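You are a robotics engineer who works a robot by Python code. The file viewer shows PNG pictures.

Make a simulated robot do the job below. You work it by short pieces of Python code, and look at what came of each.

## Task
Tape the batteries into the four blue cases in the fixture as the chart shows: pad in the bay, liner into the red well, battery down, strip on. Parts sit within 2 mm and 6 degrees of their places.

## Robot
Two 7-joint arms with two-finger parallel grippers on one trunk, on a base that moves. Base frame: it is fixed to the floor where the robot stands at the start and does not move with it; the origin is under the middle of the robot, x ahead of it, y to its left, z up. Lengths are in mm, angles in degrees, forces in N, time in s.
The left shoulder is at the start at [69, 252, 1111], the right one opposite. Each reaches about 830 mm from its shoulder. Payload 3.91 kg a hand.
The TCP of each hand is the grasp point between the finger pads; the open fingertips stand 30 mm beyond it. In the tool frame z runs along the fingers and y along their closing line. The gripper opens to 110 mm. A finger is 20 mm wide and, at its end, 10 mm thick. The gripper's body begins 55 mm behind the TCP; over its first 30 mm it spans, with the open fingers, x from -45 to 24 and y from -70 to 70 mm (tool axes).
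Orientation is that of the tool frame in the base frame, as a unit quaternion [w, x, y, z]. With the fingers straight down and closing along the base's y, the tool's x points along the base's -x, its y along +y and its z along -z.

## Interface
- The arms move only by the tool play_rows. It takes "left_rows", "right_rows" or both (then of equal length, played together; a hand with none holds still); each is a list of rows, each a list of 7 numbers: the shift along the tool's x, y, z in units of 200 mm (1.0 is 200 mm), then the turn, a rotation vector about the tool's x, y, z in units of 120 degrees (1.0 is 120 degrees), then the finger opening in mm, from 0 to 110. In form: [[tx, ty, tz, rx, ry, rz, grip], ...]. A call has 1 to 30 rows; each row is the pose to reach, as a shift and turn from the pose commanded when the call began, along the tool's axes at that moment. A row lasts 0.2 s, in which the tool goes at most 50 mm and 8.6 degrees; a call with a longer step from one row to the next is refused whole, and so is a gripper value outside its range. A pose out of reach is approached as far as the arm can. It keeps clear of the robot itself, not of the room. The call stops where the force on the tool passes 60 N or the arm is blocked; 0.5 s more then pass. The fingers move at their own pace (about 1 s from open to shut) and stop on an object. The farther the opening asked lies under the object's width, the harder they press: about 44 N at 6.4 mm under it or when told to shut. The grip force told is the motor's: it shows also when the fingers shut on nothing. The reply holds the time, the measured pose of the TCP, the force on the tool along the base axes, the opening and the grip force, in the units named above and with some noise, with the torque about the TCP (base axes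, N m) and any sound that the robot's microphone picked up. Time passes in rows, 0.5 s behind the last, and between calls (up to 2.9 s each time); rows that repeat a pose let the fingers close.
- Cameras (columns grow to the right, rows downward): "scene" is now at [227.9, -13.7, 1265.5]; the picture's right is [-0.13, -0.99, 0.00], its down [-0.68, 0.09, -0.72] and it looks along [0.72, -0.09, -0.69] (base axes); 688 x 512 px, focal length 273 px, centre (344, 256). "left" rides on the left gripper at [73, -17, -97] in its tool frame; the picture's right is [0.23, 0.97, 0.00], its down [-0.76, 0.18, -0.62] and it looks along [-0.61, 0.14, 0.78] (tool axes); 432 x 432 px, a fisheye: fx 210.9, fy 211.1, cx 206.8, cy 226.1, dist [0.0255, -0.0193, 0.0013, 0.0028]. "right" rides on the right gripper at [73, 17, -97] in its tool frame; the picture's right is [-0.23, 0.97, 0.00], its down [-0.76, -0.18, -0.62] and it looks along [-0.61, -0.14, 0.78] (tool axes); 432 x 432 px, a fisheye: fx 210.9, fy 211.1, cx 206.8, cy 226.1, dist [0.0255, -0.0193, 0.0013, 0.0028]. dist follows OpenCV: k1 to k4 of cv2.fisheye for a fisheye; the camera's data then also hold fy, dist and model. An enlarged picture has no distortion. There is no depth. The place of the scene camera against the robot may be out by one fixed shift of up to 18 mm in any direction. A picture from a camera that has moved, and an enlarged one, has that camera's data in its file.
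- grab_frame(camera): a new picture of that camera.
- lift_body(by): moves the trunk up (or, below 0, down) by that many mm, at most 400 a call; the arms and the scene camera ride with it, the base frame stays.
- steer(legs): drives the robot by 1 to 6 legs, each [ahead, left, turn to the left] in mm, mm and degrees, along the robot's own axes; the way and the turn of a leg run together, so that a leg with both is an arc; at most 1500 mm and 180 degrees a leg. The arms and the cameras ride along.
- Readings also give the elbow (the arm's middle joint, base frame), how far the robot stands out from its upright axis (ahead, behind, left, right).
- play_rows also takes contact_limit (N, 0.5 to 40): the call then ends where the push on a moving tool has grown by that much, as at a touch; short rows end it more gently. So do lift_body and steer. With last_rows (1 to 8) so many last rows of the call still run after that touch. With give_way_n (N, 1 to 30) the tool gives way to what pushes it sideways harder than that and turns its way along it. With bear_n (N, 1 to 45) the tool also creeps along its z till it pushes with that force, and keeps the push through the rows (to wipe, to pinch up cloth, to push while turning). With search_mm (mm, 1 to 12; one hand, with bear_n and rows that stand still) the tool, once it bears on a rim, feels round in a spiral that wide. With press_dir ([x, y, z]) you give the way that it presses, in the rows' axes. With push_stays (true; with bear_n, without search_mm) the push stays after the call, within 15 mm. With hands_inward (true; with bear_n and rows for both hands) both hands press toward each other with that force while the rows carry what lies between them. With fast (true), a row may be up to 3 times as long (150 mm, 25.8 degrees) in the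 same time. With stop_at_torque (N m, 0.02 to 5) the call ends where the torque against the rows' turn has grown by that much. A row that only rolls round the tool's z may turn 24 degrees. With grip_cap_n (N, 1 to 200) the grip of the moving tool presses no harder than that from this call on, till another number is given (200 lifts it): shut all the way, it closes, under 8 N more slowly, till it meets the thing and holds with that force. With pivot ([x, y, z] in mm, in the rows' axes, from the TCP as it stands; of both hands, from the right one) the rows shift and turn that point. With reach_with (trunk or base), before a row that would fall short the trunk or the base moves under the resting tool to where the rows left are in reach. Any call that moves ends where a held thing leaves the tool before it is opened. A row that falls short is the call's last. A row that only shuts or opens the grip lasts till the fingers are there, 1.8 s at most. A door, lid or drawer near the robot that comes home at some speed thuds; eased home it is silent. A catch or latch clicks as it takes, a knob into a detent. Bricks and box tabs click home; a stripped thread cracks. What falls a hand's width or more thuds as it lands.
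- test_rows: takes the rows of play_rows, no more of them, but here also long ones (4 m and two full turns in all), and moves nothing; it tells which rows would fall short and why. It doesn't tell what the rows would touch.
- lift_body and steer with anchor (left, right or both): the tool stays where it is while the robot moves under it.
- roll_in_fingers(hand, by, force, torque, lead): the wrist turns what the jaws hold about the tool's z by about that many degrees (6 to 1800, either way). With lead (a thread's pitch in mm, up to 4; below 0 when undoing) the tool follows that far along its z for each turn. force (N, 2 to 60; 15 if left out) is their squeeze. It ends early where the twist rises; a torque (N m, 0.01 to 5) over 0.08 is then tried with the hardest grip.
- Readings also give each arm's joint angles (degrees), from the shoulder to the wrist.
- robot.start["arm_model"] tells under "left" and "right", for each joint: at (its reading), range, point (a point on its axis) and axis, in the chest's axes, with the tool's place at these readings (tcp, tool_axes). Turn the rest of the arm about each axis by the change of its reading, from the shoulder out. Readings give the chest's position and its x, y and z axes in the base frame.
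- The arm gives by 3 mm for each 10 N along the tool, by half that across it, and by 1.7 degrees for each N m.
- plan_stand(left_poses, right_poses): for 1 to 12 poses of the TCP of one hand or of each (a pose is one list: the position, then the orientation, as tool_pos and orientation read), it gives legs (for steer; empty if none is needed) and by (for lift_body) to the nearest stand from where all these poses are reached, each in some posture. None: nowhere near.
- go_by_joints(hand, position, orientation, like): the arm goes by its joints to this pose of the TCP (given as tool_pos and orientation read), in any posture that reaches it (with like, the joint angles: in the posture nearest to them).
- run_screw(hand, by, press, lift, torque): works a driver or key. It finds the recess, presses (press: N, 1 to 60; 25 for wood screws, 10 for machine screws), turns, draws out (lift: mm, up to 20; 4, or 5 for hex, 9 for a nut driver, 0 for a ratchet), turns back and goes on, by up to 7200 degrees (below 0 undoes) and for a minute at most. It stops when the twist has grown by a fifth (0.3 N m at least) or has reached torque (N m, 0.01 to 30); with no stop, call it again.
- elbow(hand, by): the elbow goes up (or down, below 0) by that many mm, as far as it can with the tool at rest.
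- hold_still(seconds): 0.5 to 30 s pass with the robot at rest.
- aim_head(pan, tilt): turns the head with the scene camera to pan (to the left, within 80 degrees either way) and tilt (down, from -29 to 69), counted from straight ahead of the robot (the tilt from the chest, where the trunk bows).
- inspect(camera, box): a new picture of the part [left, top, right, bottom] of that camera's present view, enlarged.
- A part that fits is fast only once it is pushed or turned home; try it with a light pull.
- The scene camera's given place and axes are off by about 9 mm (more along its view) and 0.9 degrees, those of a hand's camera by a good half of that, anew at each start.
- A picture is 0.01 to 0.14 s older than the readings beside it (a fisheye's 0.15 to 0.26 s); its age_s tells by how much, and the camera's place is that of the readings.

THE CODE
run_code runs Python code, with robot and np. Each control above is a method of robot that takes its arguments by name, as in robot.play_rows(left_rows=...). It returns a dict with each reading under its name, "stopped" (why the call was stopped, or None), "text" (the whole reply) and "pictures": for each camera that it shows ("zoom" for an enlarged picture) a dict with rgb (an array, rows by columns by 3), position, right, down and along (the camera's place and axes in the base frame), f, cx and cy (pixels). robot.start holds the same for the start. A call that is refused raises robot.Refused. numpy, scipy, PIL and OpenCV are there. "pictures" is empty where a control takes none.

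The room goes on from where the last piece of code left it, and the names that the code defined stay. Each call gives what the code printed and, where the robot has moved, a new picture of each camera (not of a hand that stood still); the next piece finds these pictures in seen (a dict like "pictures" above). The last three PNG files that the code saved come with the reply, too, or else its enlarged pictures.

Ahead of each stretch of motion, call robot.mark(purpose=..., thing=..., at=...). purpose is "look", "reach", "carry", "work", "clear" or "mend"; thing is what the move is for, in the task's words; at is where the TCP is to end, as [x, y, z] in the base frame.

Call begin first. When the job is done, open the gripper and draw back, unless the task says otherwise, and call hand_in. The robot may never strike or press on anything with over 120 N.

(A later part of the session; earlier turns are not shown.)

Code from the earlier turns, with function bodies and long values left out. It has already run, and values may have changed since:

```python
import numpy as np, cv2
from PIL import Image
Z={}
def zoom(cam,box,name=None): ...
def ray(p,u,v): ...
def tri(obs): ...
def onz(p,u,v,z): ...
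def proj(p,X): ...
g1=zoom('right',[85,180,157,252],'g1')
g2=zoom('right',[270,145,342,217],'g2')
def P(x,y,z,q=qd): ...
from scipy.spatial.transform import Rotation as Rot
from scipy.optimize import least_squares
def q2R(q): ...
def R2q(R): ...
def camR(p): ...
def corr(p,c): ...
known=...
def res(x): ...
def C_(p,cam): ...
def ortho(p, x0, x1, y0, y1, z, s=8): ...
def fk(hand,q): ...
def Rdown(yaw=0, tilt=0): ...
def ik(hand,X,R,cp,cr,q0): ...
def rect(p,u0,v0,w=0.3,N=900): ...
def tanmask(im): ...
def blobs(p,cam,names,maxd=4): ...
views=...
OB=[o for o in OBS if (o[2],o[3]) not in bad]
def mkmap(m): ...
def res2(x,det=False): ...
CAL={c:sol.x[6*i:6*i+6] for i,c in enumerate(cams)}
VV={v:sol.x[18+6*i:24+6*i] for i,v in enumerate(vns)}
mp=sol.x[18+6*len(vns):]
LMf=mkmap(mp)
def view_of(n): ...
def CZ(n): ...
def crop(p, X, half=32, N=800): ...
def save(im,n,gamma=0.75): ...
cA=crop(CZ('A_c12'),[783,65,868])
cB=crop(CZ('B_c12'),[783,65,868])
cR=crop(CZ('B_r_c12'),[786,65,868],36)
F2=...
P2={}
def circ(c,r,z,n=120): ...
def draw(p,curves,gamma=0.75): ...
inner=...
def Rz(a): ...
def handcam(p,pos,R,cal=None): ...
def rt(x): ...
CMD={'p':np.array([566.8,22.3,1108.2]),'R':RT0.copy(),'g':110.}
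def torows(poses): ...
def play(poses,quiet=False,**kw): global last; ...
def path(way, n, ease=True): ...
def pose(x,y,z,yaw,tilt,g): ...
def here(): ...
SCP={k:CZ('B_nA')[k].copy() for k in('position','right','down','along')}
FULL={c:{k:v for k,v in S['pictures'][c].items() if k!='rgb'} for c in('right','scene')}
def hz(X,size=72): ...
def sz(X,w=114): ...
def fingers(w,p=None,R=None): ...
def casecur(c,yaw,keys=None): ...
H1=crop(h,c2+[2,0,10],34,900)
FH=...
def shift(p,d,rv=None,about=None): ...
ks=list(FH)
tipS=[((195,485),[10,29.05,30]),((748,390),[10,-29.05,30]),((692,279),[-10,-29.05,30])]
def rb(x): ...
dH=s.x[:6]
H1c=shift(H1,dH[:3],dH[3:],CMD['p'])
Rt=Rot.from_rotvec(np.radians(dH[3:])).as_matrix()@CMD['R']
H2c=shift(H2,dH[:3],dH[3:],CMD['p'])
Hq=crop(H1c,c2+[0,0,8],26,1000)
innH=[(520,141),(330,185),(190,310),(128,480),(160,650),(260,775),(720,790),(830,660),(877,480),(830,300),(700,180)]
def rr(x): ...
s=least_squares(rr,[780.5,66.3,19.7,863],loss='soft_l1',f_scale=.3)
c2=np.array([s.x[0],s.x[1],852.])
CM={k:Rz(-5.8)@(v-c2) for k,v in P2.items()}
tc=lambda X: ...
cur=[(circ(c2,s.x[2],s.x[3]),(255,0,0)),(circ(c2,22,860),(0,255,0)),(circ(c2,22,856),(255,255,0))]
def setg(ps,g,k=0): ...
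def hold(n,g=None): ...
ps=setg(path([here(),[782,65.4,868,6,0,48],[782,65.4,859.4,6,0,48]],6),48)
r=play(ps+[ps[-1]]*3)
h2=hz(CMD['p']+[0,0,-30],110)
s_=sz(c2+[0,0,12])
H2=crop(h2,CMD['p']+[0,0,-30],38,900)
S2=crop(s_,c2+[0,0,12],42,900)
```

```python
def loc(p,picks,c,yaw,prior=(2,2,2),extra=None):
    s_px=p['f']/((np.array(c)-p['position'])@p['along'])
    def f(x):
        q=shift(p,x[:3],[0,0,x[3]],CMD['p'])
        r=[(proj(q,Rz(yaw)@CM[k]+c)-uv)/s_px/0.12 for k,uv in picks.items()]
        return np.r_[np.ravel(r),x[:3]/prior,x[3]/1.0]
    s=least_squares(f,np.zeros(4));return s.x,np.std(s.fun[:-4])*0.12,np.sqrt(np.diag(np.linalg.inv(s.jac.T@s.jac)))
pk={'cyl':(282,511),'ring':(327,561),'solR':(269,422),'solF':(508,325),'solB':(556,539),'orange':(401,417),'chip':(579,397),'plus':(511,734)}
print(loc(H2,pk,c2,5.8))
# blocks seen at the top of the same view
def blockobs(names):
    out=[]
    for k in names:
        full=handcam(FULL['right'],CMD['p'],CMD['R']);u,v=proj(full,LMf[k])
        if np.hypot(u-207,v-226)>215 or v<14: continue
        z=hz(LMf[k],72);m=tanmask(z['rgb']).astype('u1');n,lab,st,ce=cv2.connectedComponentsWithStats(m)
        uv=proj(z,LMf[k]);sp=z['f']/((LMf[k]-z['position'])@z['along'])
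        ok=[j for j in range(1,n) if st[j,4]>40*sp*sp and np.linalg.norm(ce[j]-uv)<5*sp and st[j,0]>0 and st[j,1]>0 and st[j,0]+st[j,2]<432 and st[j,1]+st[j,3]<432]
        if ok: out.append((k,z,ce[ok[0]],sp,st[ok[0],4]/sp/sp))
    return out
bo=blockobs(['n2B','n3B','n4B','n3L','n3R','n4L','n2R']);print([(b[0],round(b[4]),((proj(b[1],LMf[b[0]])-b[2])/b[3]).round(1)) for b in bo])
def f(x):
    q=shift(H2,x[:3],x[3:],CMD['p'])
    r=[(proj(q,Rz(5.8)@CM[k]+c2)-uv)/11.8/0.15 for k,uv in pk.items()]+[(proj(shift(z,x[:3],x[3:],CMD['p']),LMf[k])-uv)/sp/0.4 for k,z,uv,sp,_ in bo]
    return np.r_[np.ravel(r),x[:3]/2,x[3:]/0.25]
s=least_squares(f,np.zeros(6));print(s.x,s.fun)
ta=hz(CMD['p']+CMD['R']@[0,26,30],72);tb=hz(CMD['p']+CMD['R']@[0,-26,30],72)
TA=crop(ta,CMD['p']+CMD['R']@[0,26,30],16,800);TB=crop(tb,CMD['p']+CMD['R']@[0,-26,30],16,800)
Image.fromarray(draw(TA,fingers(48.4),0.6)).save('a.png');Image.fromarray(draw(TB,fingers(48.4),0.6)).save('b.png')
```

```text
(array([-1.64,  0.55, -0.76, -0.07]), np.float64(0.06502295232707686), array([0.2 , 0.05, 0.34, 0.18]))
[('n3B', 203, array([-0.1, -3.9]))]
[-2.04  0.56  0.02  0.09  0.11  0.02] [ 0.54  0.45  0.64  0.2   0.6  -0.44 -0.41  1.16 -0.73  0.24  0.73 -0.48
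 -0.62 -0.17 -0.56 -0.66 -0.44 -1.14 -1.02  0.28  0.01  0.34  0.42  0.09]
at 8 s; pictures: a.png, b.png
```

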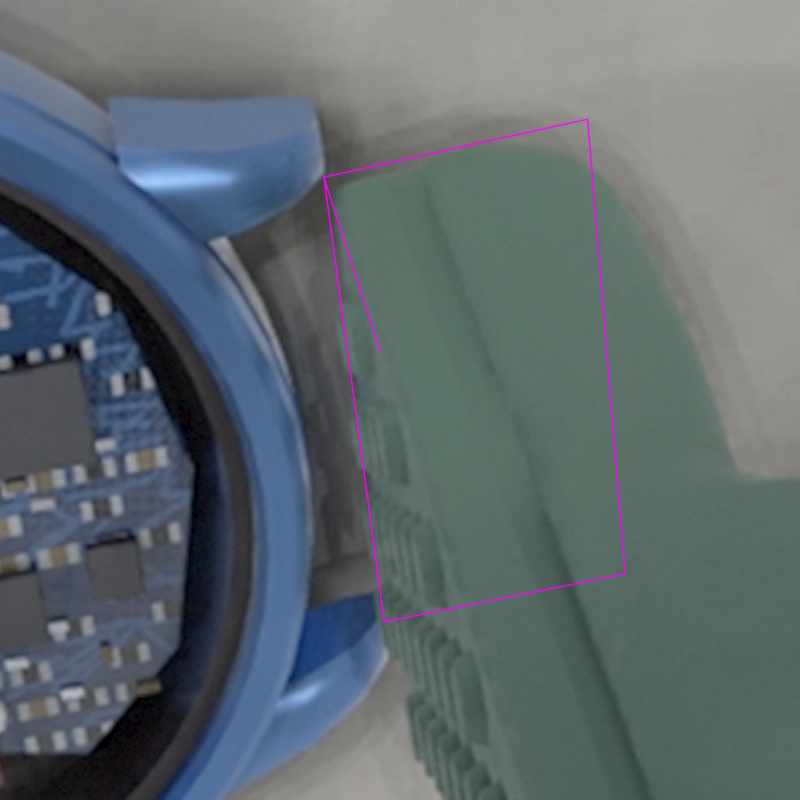

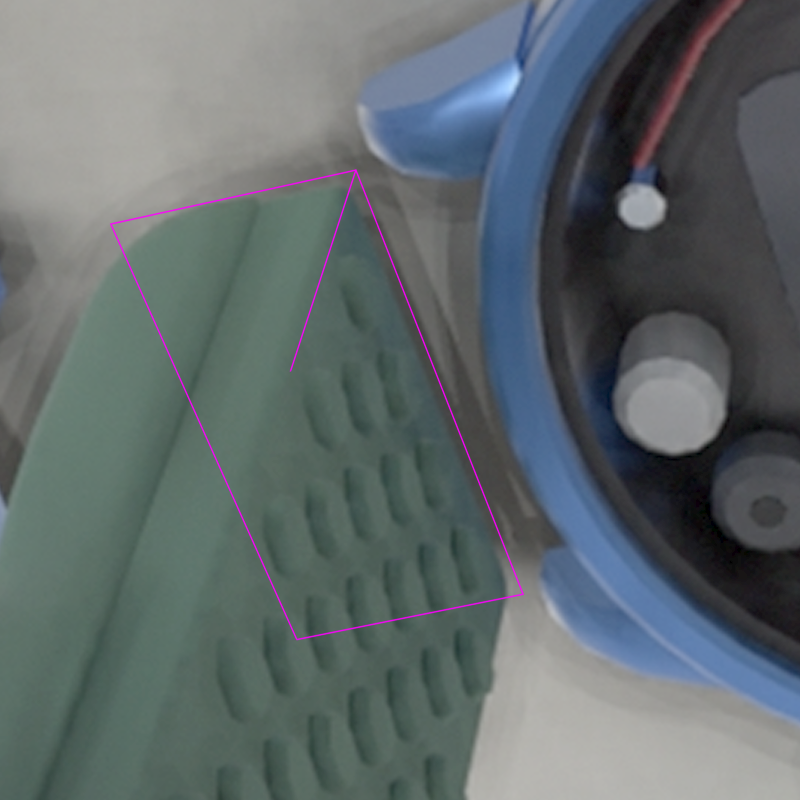

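```python
p=pose(783.4,65.5,859.2,6,0,48)
r=play([p,(p[0],p[1],0.),(p[0],p[1],0.)],grip_cap_n=12)
w=r['right_gripper_width'];print(LMf['n2C'])
if 40<w<45.5:
    robot.mark(purpose='carry',thing='blue case into the second nest',at=[661.3,142.6,909])
    n=LMf['n2C']
    r=play(path([here(),[781,67,885,6,0,0],[720,107,902,3,0,0],[n[0]+1,n[1]-0.5,890,-0.5,0,0]],11)+[pose(n[0]+1,n[1]-0.5,890,-0.5,0,0)])
    tip=CMD['p']+[0,0,-30]
    h2=hz(tip+[0,0,-10],130);s_=sz(tip+[0,0,-10])
    H2=crop(h2,tip+[0,0,-10],45,1000);S2=crop(s_,tip+[0,0,-10],45,1000)
    nb=[([LMf['n2'+k]],(0,255,255)) for k in 'LRFB']
    Image.fromarray(draw(H2,fingers(r['right_gripper_width'])+casecur(tip+[0,0,-7.2],-0.7)+nb)).save('b.png')
    Image.fromarray(draw(S2,fingers(r['right_gripper_width'])+casecur(tip+[0,0,-7.2],-0.7)+nb)).save('c.png')
```

```text
t 8.6 stop None cmd [783.4  65.5 889.2] read [782.7, 66.5, 890.4] dR [ 0.13 -0.34  0.07] F [0.0, 0.7, 3.4] T [0.07, -0.04, -0.01] w 43.3 gf 9.7 q [117.0, 16.0, -91.9, 64.7, -90.9, 86.6, -137.4] [('left_mean force', [0.18, 0.06, 0.36]), ('right_mean force', [-0.21, 1.01, 3.72])]
[661.34 142.57 874.08]
t 11.2 stop None cmd [662.34 142.07 920.  ] read [660.9, 141.6, 920.1] dR [0.   0.11 0.16] F [0.2, -0.4, -0.2] T [0.01, -0.01, -0.01] w 43.4 gf 9.2 q [119.7, 16.3, -91.4, 91.8, -89.1, 89.0, -104.2] []
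at 11 s; pictures: scene, right, b.png, c.png
```

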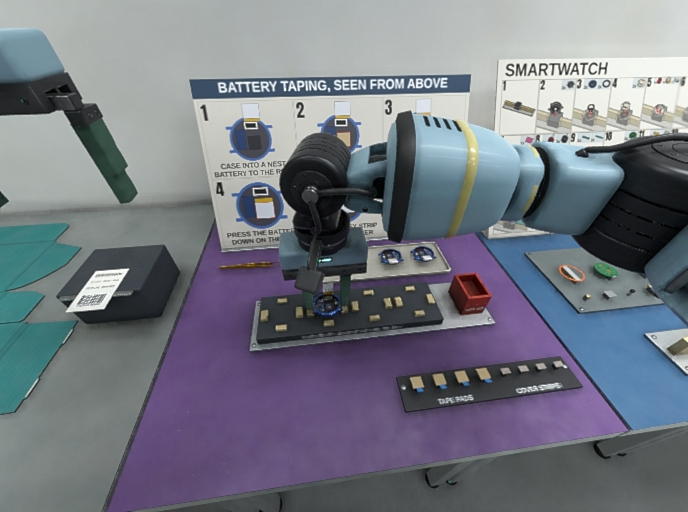

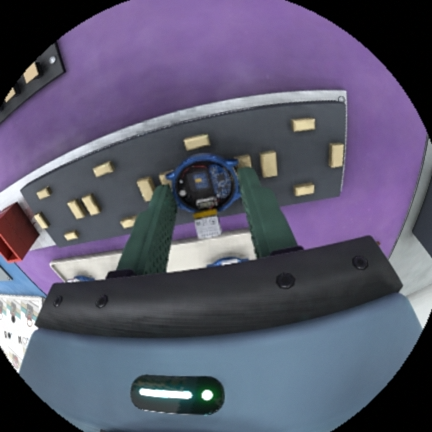

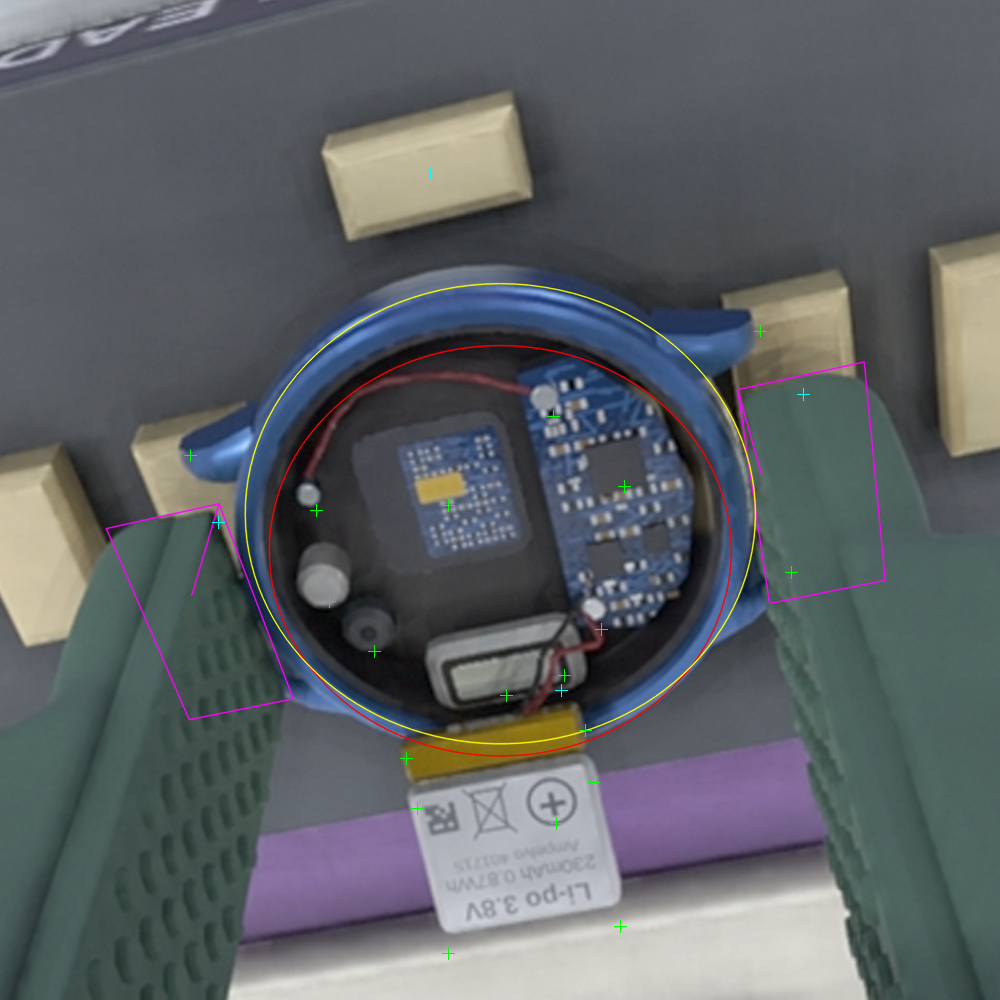

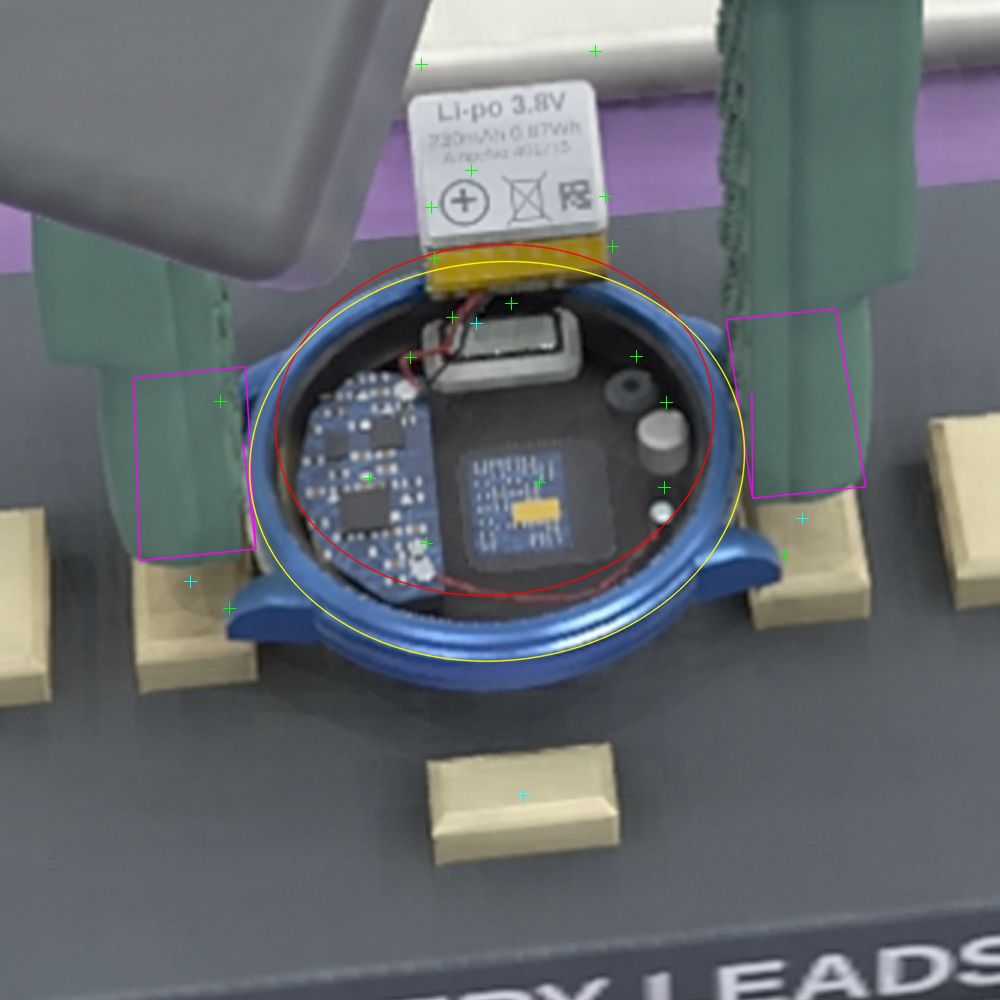

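```python
def projN(p,X):
    D=X-p['position'];a=D@p['along'];return np.stack([p['cx']+p['f']*(D@p['right'])/a,p['cy']+p['f']*(D@p['down'])/a],-1)
def patch(p,c,R,X,half,res=0.1):
    g=np.arange(-round(half/res),round(half/res)+1)*res;A,B=np.meshgrid(g,g,indexing='ij')
    W=(np.stack([A,B,0*A],-1)+X)@R.T+c;uv=projN(p,W).astype('f4')
    return cv2.remap(np.ascontiguousarray(p['rgb']),uv[...,0],uv[...,1],cv2.INTER_CUBIC)
FEAT={'orange':3.2,'chip':3.5,'solF':2.2,'solB':2.2,'solR':1.5,'ring':2.0,'cyl':2.0,'spk2':2.5,'pcb2':3.0}
CM['spk2']=np.array([11.2,-6.5,8.1]);CM['pcb2']=np.array([5.,11.5,7.0])
def prep(im,s): return cv2.GaussianBlur((im/255.).astype('f4')**0.6,(0,0),s)
TPL={k:patch(H1c,c2,Rz(5.8),CM[k],h) for k,h in FEAT.items()}
def casepicks(p,c,R,search=3.0,keys=None,thr=0.6,blur=1.0):
    out={}
    for k,h in FEAT.items():
        if keys and k not in keys: continue
        im=patch(p,c,R,CM[k],h+search);m=cv2.matchTemplate(prep(im,0.8),prep(TPL[k],blur),cv2.TM_CCOEFF_NORMED)
        i,j=np.unravel_index(m.argmax(),m.shape);n=(m.shape[0]-1)/2
        if m[i,j]>thr and 0<i<2*n and 0<j<2*n:
            di=0.5*(m[i-1,j]-m[i+1,j])/(m[i-1,j]-2*m[i,j]+m[i+1,j]);dj=0.5*(m[i,j-1]-m[i,j+1])/(m[i,j-1]-2*m[i,j]+m[i,j+1])
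            out[k]=(proj(p,R@(CM[k]+[(i+di-n)*.1,(j+dj-n)*.1,0])+c),round(float(m[i,j]),2))
    return out
def fitcase(views,c,R,pz=3,ptilt=5):
    # views: (picture,picks,sigma mm)
    def f(x):
        Rr=Rot.from_rotvec(np.radians(x[3:])).as_matrix()@R;r=[]
        for p,pk,sg in views:
            sp=p['f']/((c-p['position'])@p['along'])
            for k,v in pk.items(): r+=list((proj(p,Rr@CM[k]+c+x[:3])-v[0])/sp/sg)
        return np.r_[r,x[:2]/10,x[2]/pz,x[3:5]/ptilt,x[5]/20]
    s=least_squares(f,np.zeros(6),loss='soft_l1');Rr=Rot.from_rotvec(np.radians(s.x[3:])).as_matrix()@R
    return c+s.x[:3],Rr,Rot.from_matrix(Rr).as_euler('xyz',degrees=True),float(np.std(s.fun[:-6]))
BLK=[f'n{i}{k}' for i in range(1,5) for k in 'LRFB']
def blockhull(k):
    a,b=((8.6,5.2) if k[2] in 'LR' else (3.7,8.6))
    P_=[[sx*a,sy*b,z] for sx in(1,-1) for sy in(1,-1) for z in(-2.1,1.0)]+[[sx*(a-1.1),sy*(b-1.1),2.1] for sx in(1,-1) for sy in(1,-1)]
    return np.array(P_)@Rz(mp[2]).T+LMf[k]
def tan2(im):
    f=cv2.GaussianBlur(im.astype('f4'),(0,0),0.7)
    return ((f[...,0]-f[...,2])>6)&((f[...,1]-f[...,2])>4)&(f[...,0]>=f[...,1]-3)&(f[...,0]>45)
def findblk(z,k):
    m=tan2(z['rgb']).astype('u1');m=cv2.morphologyEx(m,cv2.MORPH_OPEN,np.ones((3,3)));n,lab,st,ce=cv2.connectedComponentsWithStats(m)
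    hull=cv2.convexHull(projN(z,blockhull(k)).astype('f4'));M=cv2.moments(hull);uv=np.array([M['m10'],M['m01']])/M['m00']
    sp=z['f']/((LMf[k]-z['position'])@z['along']);Hh,Ww=m.shape
    ok=[j for j in range(1,n) if 0.85<st[j,4]/M['m00']<1.2 and np.linalg.norm(ce[j]-uv)<6*sp and st[j,0]>0 and st[j,1]>0 and st[j,0]+st[j,2]<Ww and st[j,1]+st[j,3]<Hh]
    if ok: return (k,z,ce[ok[0]]-uv+proj(z,LMf[k]),sp,round(st[ok[0],4]/M['m00'],2))
def lochand(verbose=True,names=BLK):
    full=handcam(FULL['right'],CMD['p'],CMD['R']);bo=[]
    for k in names:
        u,v=proj(full,LMf[k])
        if np.hypot(u-207,v-226)>200 or v<25 or v>275: continue
        b=findblk(hz(LMf[k],72),k)
        if b: bo.append(b)
    def f(x):
        r=[(proj(shift(z,x[:3],x[3:],CMD['p']),LMf[k])-uv)/sp/0.2 for k,z,uv,sp,_ in bo]
        return np.r_[np.ravel(r),x[:3]/2,x[3:]/0.3]
    s=least_squares(f,np.zeros(6),loss='soft_l1')
    if verbose: print('hand off',s.x,'n',len(bo),[(b[0],b[4]) for b in bo],'rms',np.std(s.fun[:-6])*.2)
    return s.x
def locscene(verbose=True):
    bo=[]
    for X in (LMf['n1C']+[0,-25,0],LMf['n4C']+[0,25,0]):
        z=sz(X)
        for k in BLK:
            b=findblk(z,k)
            if b: bo.append(b)
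    def f(x):
        r=[(proj(shift(z,x[:3],x[3:],SCP['position']),LMf[k])-uv)/sp/0.2 for k,z,uv,sp,_ in bo]
        return np.r_[np.ravel(r),x[:3]/1,x[3:]/0.15]
    s=least_squares(f,np.zeros(6),loss='soft_l1')
    if verbose: print('scene off',s.x,'n',len(bo),[b[4] for b in bo],'rms',np.std(s.fun[:-6])*.2)
    return s.x
def fixH(p,d): return shift(p,d[:3],d[3:],CMD['p'])
def fixS(p,d): return shift(p,d[:3],d[3:],SCP['position'])
dH=lochand();dS=locscene()
c=tip+[-1,0,-8];h=fixH(hz(c+[0,0,6],72),dH);s_=fixS(sz(c),dS)
ph=casepicks(h,c,Rz(-0.7));ps_=casepicks(s_,c,Rz(-0.7),4,blur=2)
print({k:v[1] for k,v in ph.items()},{k:v[1] for k,v in ps_.items()})
print('hand only',fitcase([(h,ph,0.1)],c,Rz(-0.7))[::2]);cc,Rc,e,sd=fitcase([(h,ph,0.1),(s_,ps_,0.2)],c,Rz(-0.7));print(cc,e,sd,'rel tip',cc-(tip+dH[:3]))
Image.fromarray(draw(crop(h,c+[0,0,6],28,900),[([Rc@CM[k]+cc],(0,255,0)) for k in FEAT])).save('a.png')
Image.fromarray(draw(crop(s_,c,45,900),[([Rc@CM[k]+cc],(0,255,0)) for k in FEAT]+[(blockhull(k)[[0,2,6,4,0]],(255,0,0)) for k in('n2F','n2L','n2R')])).save('b.png')
```

```text
hand off [-0.24  0.43  2.04 -0.1  -0.06  0.19] n 12 [('n1L', np.float64(1.16)), ('n1R', np.float64(1.11)), ('n1F', np.float64(1.0)), ('n1B', np.float64(1.06)), ('n2F', np.float64(0.98)), ('n3L', np.float64(0.98)), ('n3R', np.float64(1.13)), ('n3F', np.float64(1.0)), ('n4L', np.float64(1.05)), ('n4R', np.float64(1.03)), ('n4F', np.float64(0.98)), ('n4B', np.float64(1.0))] rms 0.2577375622267825
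scene off [-0.79  0.11  1.16 -0.04 -0.04  0.04] n 13 [np.float64(1.19), np.float64(1.19), np.float64(1.11), np.float64(1.12), np.float64(1.11), np.float64(1.12), np.float64(1.08), np.float64(1.07), np.float64(1.08), np.float64(1.1), np.float64(1.04), np.float64(1.04), np.float64(1.07)] rms 0.0738700259608738
{'orange': 0.95, 'chip': 0.95, 'solF': 0.97, 'solB': 0.97, 'solR': 0.98, 'ring': 0.93, 'cyl': 0.96, 'spk2': 0.96, 'pcb2': 0.96} {'orange': 0.93, 'chip': 0.84, 'solF': 0.92, 'solB': 0.96, 'solR': 0.93, 'ring': 0.86, 'cyl': 0.8, 'spk2': 0.84, 'pcb2': 0.86}
hand only (array([660.89, 141.99, 883.17]), array([-0.36,  1.73, -0.14]))
[661.43 141.88 882.19] [-0.97  0.96 -0.36] 3.557013922564375 rel tip [-0.67 -0.62 -9.85]
at 11 s; pictures: a.png, b.png
```

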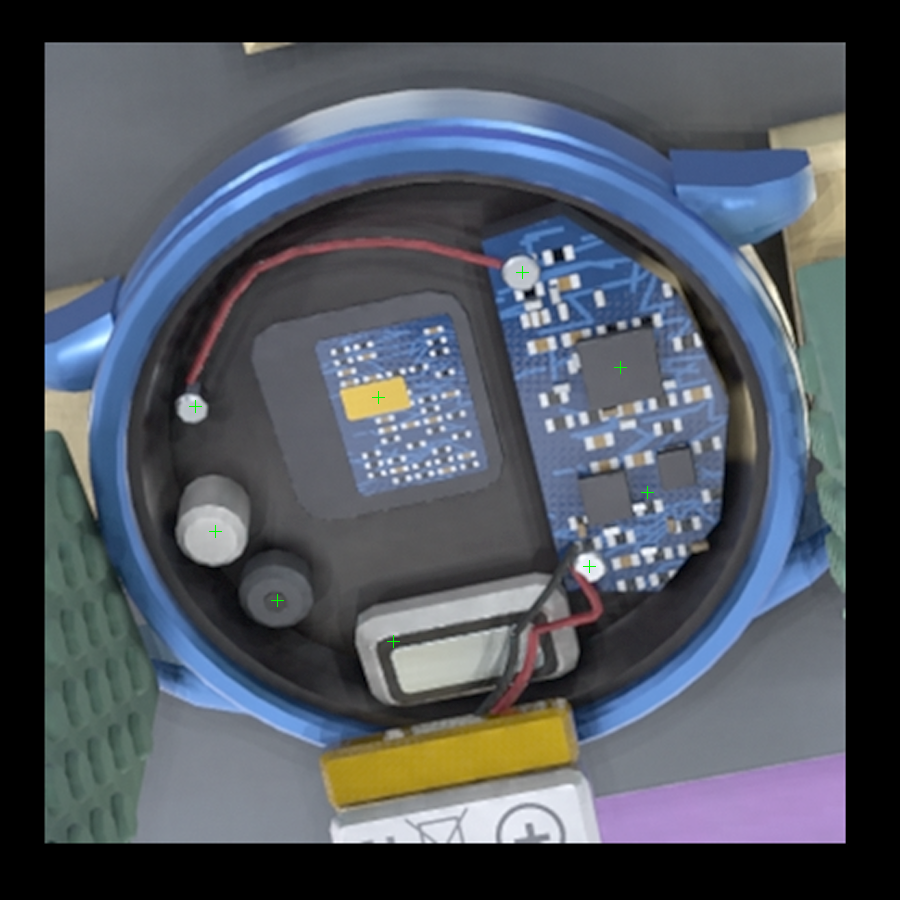

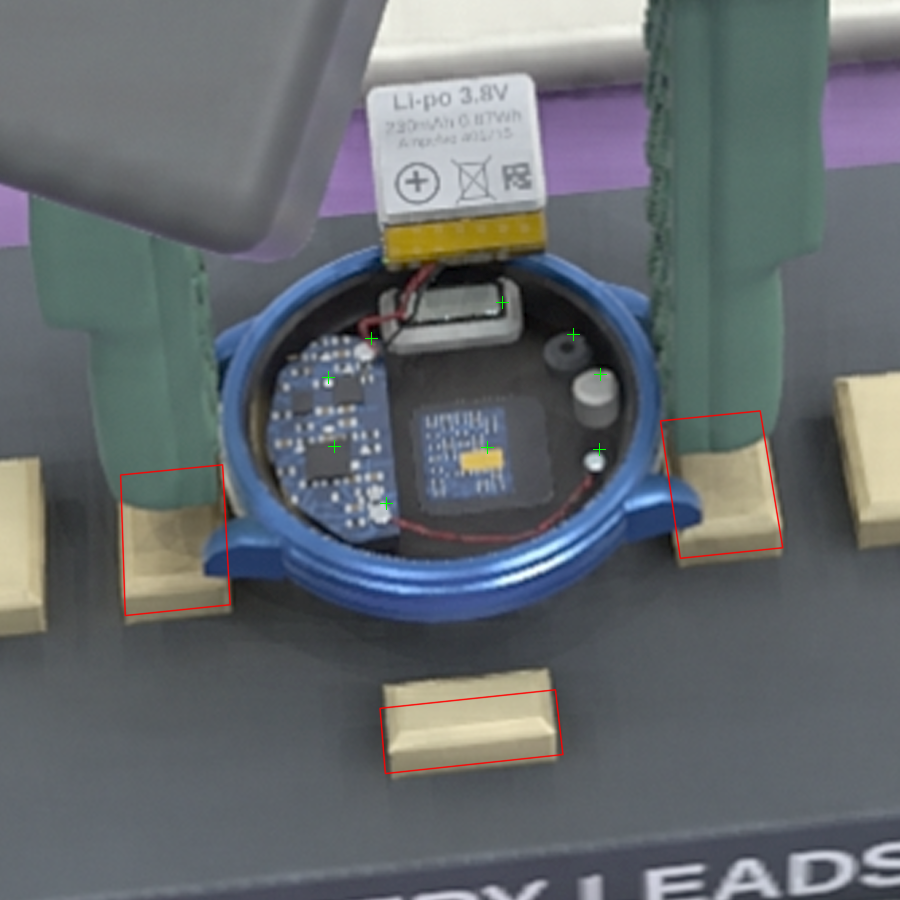

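```python
def contour(z,k):
    f=cv2.GaussianBlur(z['rgb'].astype('f4'),(0,0),0.6)
    m=tan2(z['rgb']).astype('u1');m=cv2.morphologyEx(m,cv2.MORPH_OPEN,np.ones((3,3)));n,lab,st,ce=cv2.connectedComponentsWithStats(m)
    hull=cv2.convexHull(projN(z,blockhull(k)).astype('f4'));M=cv2.moments(hull);uv=np.array([M['m10'],M['m01']])/M['m00']
    sp=z['f']/((LMf[k]-z['position'])@z['along']);Hh,Ww=m.shape
    ok=[j for j in range(1,n) if 0.85<st[j,4]/M['m00']<1.3 and np.linalg.norm(ce[j]-uv)<6*sp and st[j,0]>0 and st[j,1]>0 and st[j,0]+st[j,2]<Ww and st[j,1]+st[j,3]<Hh]
    if not ok: return
    c=cv2.findContours((lab==ok[0]).astype('u1'),cv2.RETR_EXTERNAL,cv2.CHAIN_APPROX_NONE)[0][0][:,0].astype(float)
    return c,sp
DIRS=np.array([[np.cos(t),np.sin(t)] for t in np.arange(12)*np.pi/6])
SUP=[]  # (view, raw picture, block, support values, px/mm)
def addsup(vn,raw,z,keys=BLK):
    for k in keys:
        if (LMf[k]-z['position'])@z['along']<30: continue
        o=contour(z,k)
        if o: SUP.append((vn,raw,k,(o[0]@DIRS.T).max(0),o[1]))
for vn in('As','Bs','Ar','Br'):
    cam,zs=views[vn]
    for zn in zs: addsup(vn,Z[zn],corr(Z[zn],CAL[cam]+VV[vn]))
def rawof(z): q=dict(z);q.update(z['raw']);return q
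for X in (LMf['n1C']+[0,-25,0],LMf['n4C']+[0,25,0]):
    z=sz(X);addsup('Cs',rawof(z),z)
for k in BLK:
    u,v=proj(handcam(FULL['right'],CMD['p'],CMD['R']),LMf[k])
    if np.hypot(u-207,v-226)<205 and 25<v<275: z=hz(LMf[k]);addsup('Cr',rawof(z),z,[k])
import collections;print(collections.Counter(s[0] for s in SUP))
caseC={'Cr':(rawof(h),ph,0.1),'Cs':(rawof(s_),ps_,0.2)}
vn2=['As','Bs','Cs','Ar','Br','Cr']
def hullP(L,k,w,d):
    a,b=((d[0],d[1]) if k[2] in 'LR' else (d[2],d[3]))
    P_=[[sx*a,sy*b,z] for sx in(1,-1) for sy in(1,-1) for z in(-d[4],d[4]-d[5])]+[[sx*(a-d[5]),sy*(b-d[5]),d[4]] for sx in(1,-1) for sy in(1,-1)]
    return np.array(P_)@Rz(w).T+L[k]
padobs=[o for o in OB if o[3].startswith('pad') and o[0] in vn2]
def res3(x,det=False):
    C={'s':x[:6],'r':x[6:12]};V={v:x[12+6*i:18+6*i] for i,v in enumerate(vn2)};m=x[48:64];d=x[64:70];bias=x[70:72];cp=x[72:78]
    L=mkmap(m);r=[];cache={}
    def cz(vn,p):
        if id(p) not in cache: cache[id(p)]=corr(p,C[vn[1]]+V[vn])
        return cache[id(p)]
    for vn,p,k,sup,sp in SUP:
        r+=list(((projN(cz(vn,p),hullP(L,k,m[2],d))@DIRS.T).max(0)+bias[int(vn[1]=='r')]-sup)/sp/0.35)
    n0=len(r)
    for vn,cam,zn,k,uv,_ in padobs:
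        q=cz(vn,Z[zn]);r+=list((proj(q,L[k])-uv)*((L[k]-q['position'])@q['along'])/q['f']/0.15)
    n1=len(r);Rr=Rot.from_euler('xyz',cp[3:],degrees=True).as_matrix()
    for vn,(p,pk,sg) in caseC.items():
        q=cz(vn,p);sp=q['f']/((cp[:3]-q['position'])@q['along'])
        for k,v in pk.items(): r+=list((proj(q,Rr@CM[k]+cp[:3])-v[0])/sp/sg)
    if det: return np.std(r[:n0])*.35,np.std(r[n0:n1])*.15,np.std(r[n1:])
    for c_,p,u,v,Y in known:
        if c_=='scene':
            q=corr(p,C['s']+V['As']);r+=list((proj(q,Y)-[u,v])*np.linalg.norm(Y-q['position'])/p['f']/1.5)
    r+=list(C['s'][:3]/12)+list(C['s'][3:]/0.7)+list((C['r'][:3]-[0.2,2.9,9.3])/[.6,.6,1.5])+list(C['r'][3:]/0.4)
    for v in vn2: r+=list(V[v][:3]/0.9)+list(V[v][3:]/0.08)
    return np.array(r)
x0=np.r_[CAL['scene'],CAL['right'],np.zeros(36),mp,[8.6,5.2,3.7,8.6,2.3,1.1],0,0,cc,e]
s=least_squares(res3,x0,loss='soft_l1');x=s.x;X3=x
print('scene',x[:6],'right',x[6:12]);print({v:x[12+6*i:18+6*i] for i,v in enumerate(vn2)});print('map',x[48:64],'dims',x[64:70],'bias',x[70:72],'case',x[72:78],res3(x,True))
qh=corr(rawof(h),x[6:12]+x[42:48]);print('cam in world',qh['position'],'minus cmd',qh['position']-h['position']+dH[:3])
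```

```text
Counter({'As': 18, 'Bs': 18, 'Cs': 13, 'Br': 12, 'Cr': 12, 'Ar': 3})
scene [ 2.76 15.69 17.54  0.85  0.22 -0.12] right [ 0.24  2.82  7.85 -0.39 -0.12 -0.11]
{'As': array([-0.52, -0.44,  0.09,  0.03,  0.  , -0.02]), 'Bs': array([-0.08,  0.54, -0.03,  0.01,  0.05, -0.01]), 'Cs': array([ 0.68, -0.01, -0.01, -0.04, -0.05,  0.03]), 'Ar': array([ 1.27, -0.03,  0.6 ,  0.01,  0.08, -0.09]), 'Br': array([-0.97, -0.36, -0.85,  0.03, -0.02,  0.04]), 'Cr': array([ 0.  ,  0.18, -0.27, -0.08, -0.06,  0.02])}
map [659.7  215.71  -0.42  73.61  27.66  26.07 875.88 867.93 529.16  32.67
 528.94   0.78 528.67 -31.1  528.43 -62.97] dims [8.84 5.11 3.64 7.87 2.7  1.25] bias [0.48 0.03] case [659.66 141.64 882.88  -1.41   0.98  -0.4 ] (np.float64(0.24495128440089875), np.float64(0.04308502203204276), np.float64(2.2267225671736464))
cam in world [ 596.11  158.88 1013.81] minus cmd [-1.71  1.03  3.1 ]
at 11 s; pictures: 115_zoom.png, 116_zoom.png, 117_zoom.png
```

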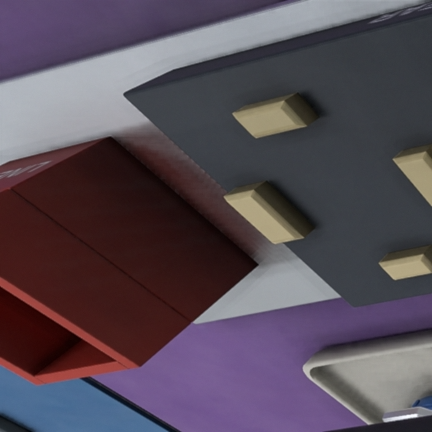

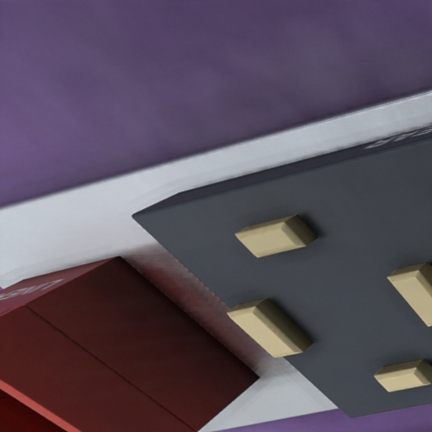

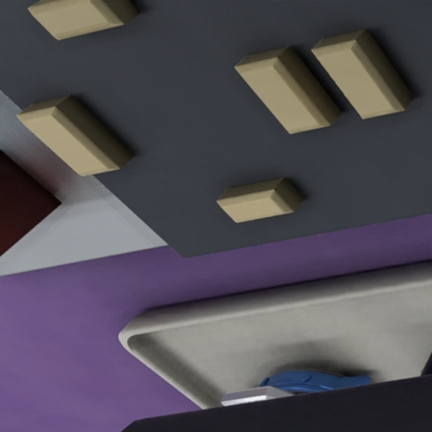

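```python
mp=X3[48:64].copy();LMf=mkmap(mp);BD=X3[64:70].copy();CALs=X3[:6].copy()
VV2={v:X3[12+6*i:18+6*i] for i,v in enumerate(vn2)}
def blockhull(k): return hullP(LMf,k,mp[2],BD)
q=corr(rawof(s_),CALs+VV2['Cs']);SCP={k:q[k].copy() for k in('position','right','down','along')}
tipobs=[(g1,258,112,[9.5,-55.6,30]),(g1,322,222,[-9.5,-55.6,30]),(g2,98,143,[9.5,55.6,30]),(g2,96,268,[-9.5,55.6,30]),(TA,340,187,[9.5,24.9,30]),(TB,342,188,[9.5,-24.9,30]),(TB,505,590,[-9.5,-24.9,30])]
def rt(x):
    c=np.r_[x,X3[9:12]]
    return np.concatenate([(proj(handcam(p,np.zeros(3),np.eye(3),c),np.array(Y))-[u,v])*155/p['f'] for p,u,v,Y in tipobs])
s=least_squares(rt,[0,3,8]);print(s.x,s.fun);HC=np.r_[s.x,X3[9:12]]
def findblk(z,k,bias=0.03):
    o=contour(z,k)
    if o: return (k,z,(o[0]@DIRS.T).max(0)-bias,o[1])
def fitview(bo,about,pp,pr):
    def f(x):
        r=[((projN(shift(z,x[:3],x[3:],about),blockhull(k))@DIRS.T).max(0)-sup)/sp/0.35 for k,z,sup,sp in bo]
        return np.r_[np.ravel(r),x[:3]/pp,x[3:]/pr]
    s=least_squares(f,np.zeros(6),loss='soft_l1');return s.x,np.std(s.fun[:-6])*.35 if bo else 0
def lochand(verbose=True,names=BLK):
    full=handcam(FULL['right'],CMD['p'],CMD['R']);bo=[]
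    for k in names:
        u,v=proj(full,LMf[k])
        if np.hypot(u-207,v-226)>200 or v<25 or v>275: continue
        b=findblk(hz(LMf[k],72),k)
        if b: bo.append(b)
    x,sd=fitview(bo,CMD['p'],2,0.25)
    if verbose: print('hand off',x,[b[0] for b in bo],'rms %.2f'%sd)
    return x
def locscene(verbose=True):
    bo=[]
    for X in (LMf['n1C']+[0,-25,0],LMf['n4C']+[0,25,0]):
        z=sz(X);bo+=[b for b in (findblk(z,k,0.48) for k in BLK) if b]
    x,sd=fitview(bo,SCP['position'],1,0.12)
    if verbose: print('scene off',x,len(bo),'rms %.2f'%sd)
    return x
dH=lochand()
h=fixH(hz(c+[0,0,6],72),dH);ph=casepicks(h,c,Rz(-0.7));cc,Rc,e,sd=fitcase([(h,ph,0.1)],c,Rz(-0.7));print(cc,e,sd,LMf['n2C'],'rel tip',cc-(tip+dH[:3]))
t0=np.array(here()[:3]);d=np.array([-0.2,0.55,0])
r=play([pose(*(t0+d+[0,0,-dz]),-0.5,0,0) for dz in(2.5,5,7,8,8.8,9.6,10.4,11.2,12,12.8,13.6)],contact_limit=4)
print(r['text'])
```

```text
[1.01 2.88 8.98] [ 0.03 -0.11 -0.22  0.08  0.24  0.3  -0.02  0.   -0.24  0.13  0.19 -0.15
 -0.01 -0.31]
hand off [-1.5  -0.29  2.17  0.02  0.1   0.24] ['n1L', 'n1R', 'n1F', 'n1B', 'n2F', 'n3L', 'n3R', 'n3F', 'n4L', 'n4R', 'n4F', 'n4B'] rms 0.51
[658.98 141.56 884.38] [-0.6   1.87 -0.15] 0.29588723015186824 [659.16 142.1  875.88] rel tip [-1.86 -0.21 -7.8 ]
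t 13.3 stop stopped in row 8 (right hand): the force on the tool changed by as much as was asked; the commanded pose now lies on the row's line, as far along as the tool got cmd [662.4 142.7 910.2] read [662.4, 142.7, 910.2] dR [0.   0.   0.16] F [-0.3, 0.1, 0.3] T [-0.03, 0.02, -0.04] w 43.4 gf 8.8 q [118.8, 16.2, -91.9, 91.7, -90.1, 88.1, -104.2] []
clock: 13.3
left_tool_pos: [660.5, 397.0, 1127.1]
left_orientation: [-0.001, 0.0, 1.0, 0.0]
left_ft_force: [-0.1, -1.7, 0.0]
left_ft_torque: [-0.01, -0.04, 0.0]
left_gripper_width: 110.0
left_grasp_force: 0.0
left_joint angles: [136.0, 41.5, -78.2, 94.7, -74.3, 111.6, -122.4]
left_elbow: [484.4, 620.6, 1196.5]
right_tool_pos: [662.4, 142.7, 910.2]
right_orientation: [0.0, 0.003, 1.0, 0.0]
right_ft_force: [-0.3, 0.1, 0.3]
right_ft_torque: [-0.03, 0.02, -0.04]
right_gripper_width: 43.4
right_grasp_force: 8.8
right_joint angles: [118.8, 16.2, -91.9, 91.7, -90.1, 88.1, -104.2]
right_elbow: [559.0, -145.1, 1111.5]
right joints allow a turn about the tool's z of: [270.0, -60.0]
trunk travel left (down, up): [-376.0, 138.0]
robot x, y, heading: [160.8, 169.4, -0.2]
stands out: [551.0, 299.0, 524.0, 376.0]
chest position: [211.8, 168.7, 1122.1]
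chest axes: [[0.8758, -0.0012, -0.4826], [0.0014, 1.0, 0.0], [0.4826, -0.0007, 0.8758]]
head pan, tilt: [-7.5, 43.6]
stopped in row 8 (right hand): the force on the tool changed by as much as was asked; the commanded pose now lies on the row's line, as far along as the tool got
at 13 s; pictures: scene, right, 132_zoom.png, 133_zoom.png, 134_zoom.png
```

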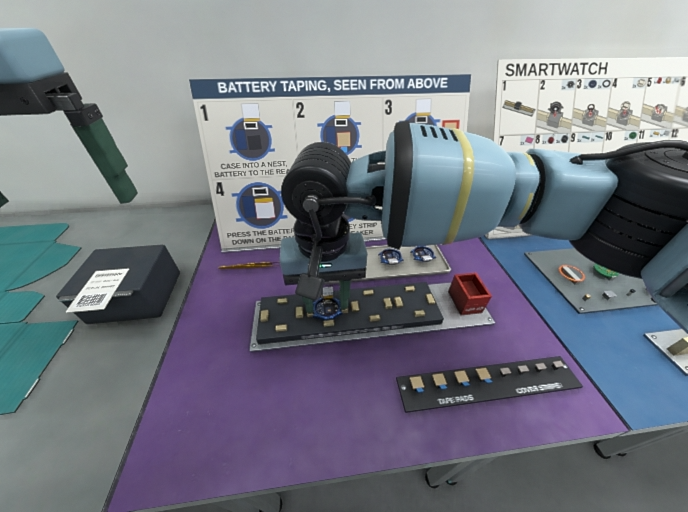

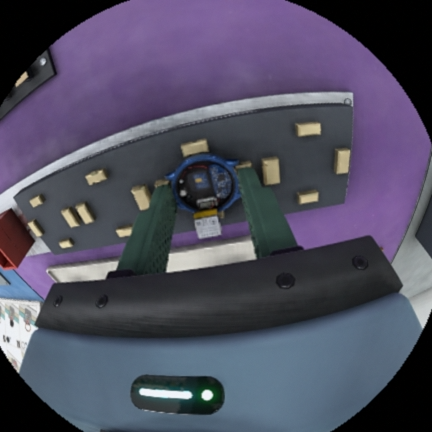

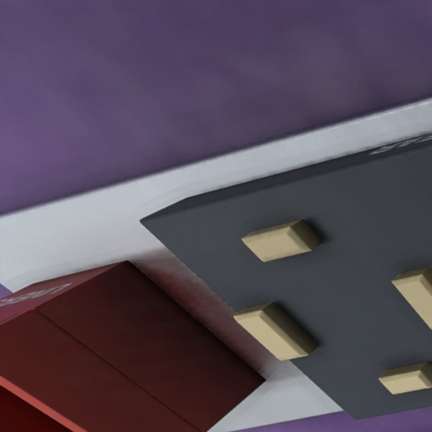

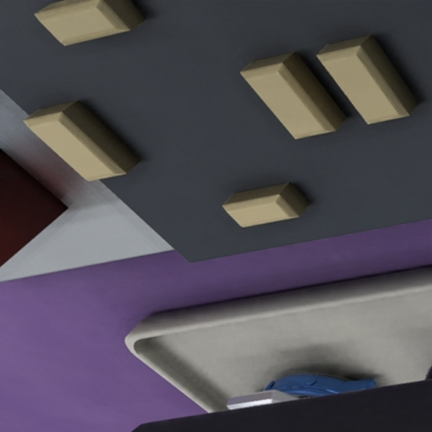

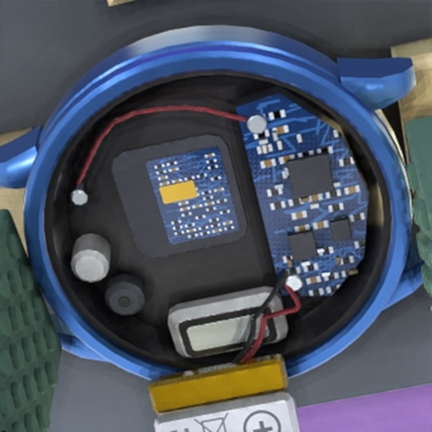

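```python
dH=lochand();dS=locscene();tip=np.array(here()[:3])
c=tip+dH[:3]+[-1.8,0,-7.8];h=fixH(hz(c+[0,0,6],72),dH);s_=fixS(sz(c),dS)
ph=casepicks(h,c,Rz(-0.4));ps_=casepicks(s_,c,Rz(-0.4),4,blur=2);print(len(ph),len(ps_))
cc,Rc,e,sd=fitcase([(h,ph,0.1)],c,Rz(-0.4));print(cc,e,sd,LMf['n2C'],'rel tip',cc-(tip+dH[:3]))
print(fitcase([(h,ph,0.1),(s_,ps_,0.2)],c,Rz(-0.4))[::2])
def hullcur(z,k):
    P_=blockhull(k);i=cv2.convexHull(projN(z,P_).astype('f4'),returnPoints=False)[:,0];return (P_[np.r_[i,i[0]]],(255,0,0))
ims=[]
for k in('n2F','n1R','n3L','n1L','n3F','n1B','n4L','n4F','n1F'):
    z=crop(fixH(hz(LMf[k]),dH),LMf[k],18,330);ims.append(draw(z,[hullcur(z,k)]))
Image.fromarray(np.vstack([np.hstack(ims[i:i+3]) for i in(0,3,6)])).save('a.png')
z=crop(s_,c,45,900);Image.fromarray(draw(z,[([Rc@CM[k]+cc],(0,255,0)) for k in FEAT]+[hullcur(z,k) for k in('n2F','n2L','n2R')])).save('b.png')
save(crop(fixH(hz(c,120),dH),c,42,900),'c.png')
```

```text
hand off [-2.17  0.07  1.14  0.15 -0.1   0.18] ['n1L', 'n1R', 'n1F', 'n1B', 'n2F', 'n3L', 'n3R', 'n3F', 'n3B', 'n4L', 'n4R', 'n4F', 'n4B'] rms 0.56
scene off [-0.    0.29 -0.03 -0.04  0.01 -0.  ] 13 rms 0.15
9 9
[658.41 142.85 873.76] [-0.19  1.82 -0.16] 0.2973283187425136 [659.16 142.1  875.88] rel tip [-1.81  0.08 -7.58]
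(array([658.37, 142.84, 873.86]), array([-0.22,  1.94, -0.16]))
at 13 s; pictures: a.png, b.png, c.png
```

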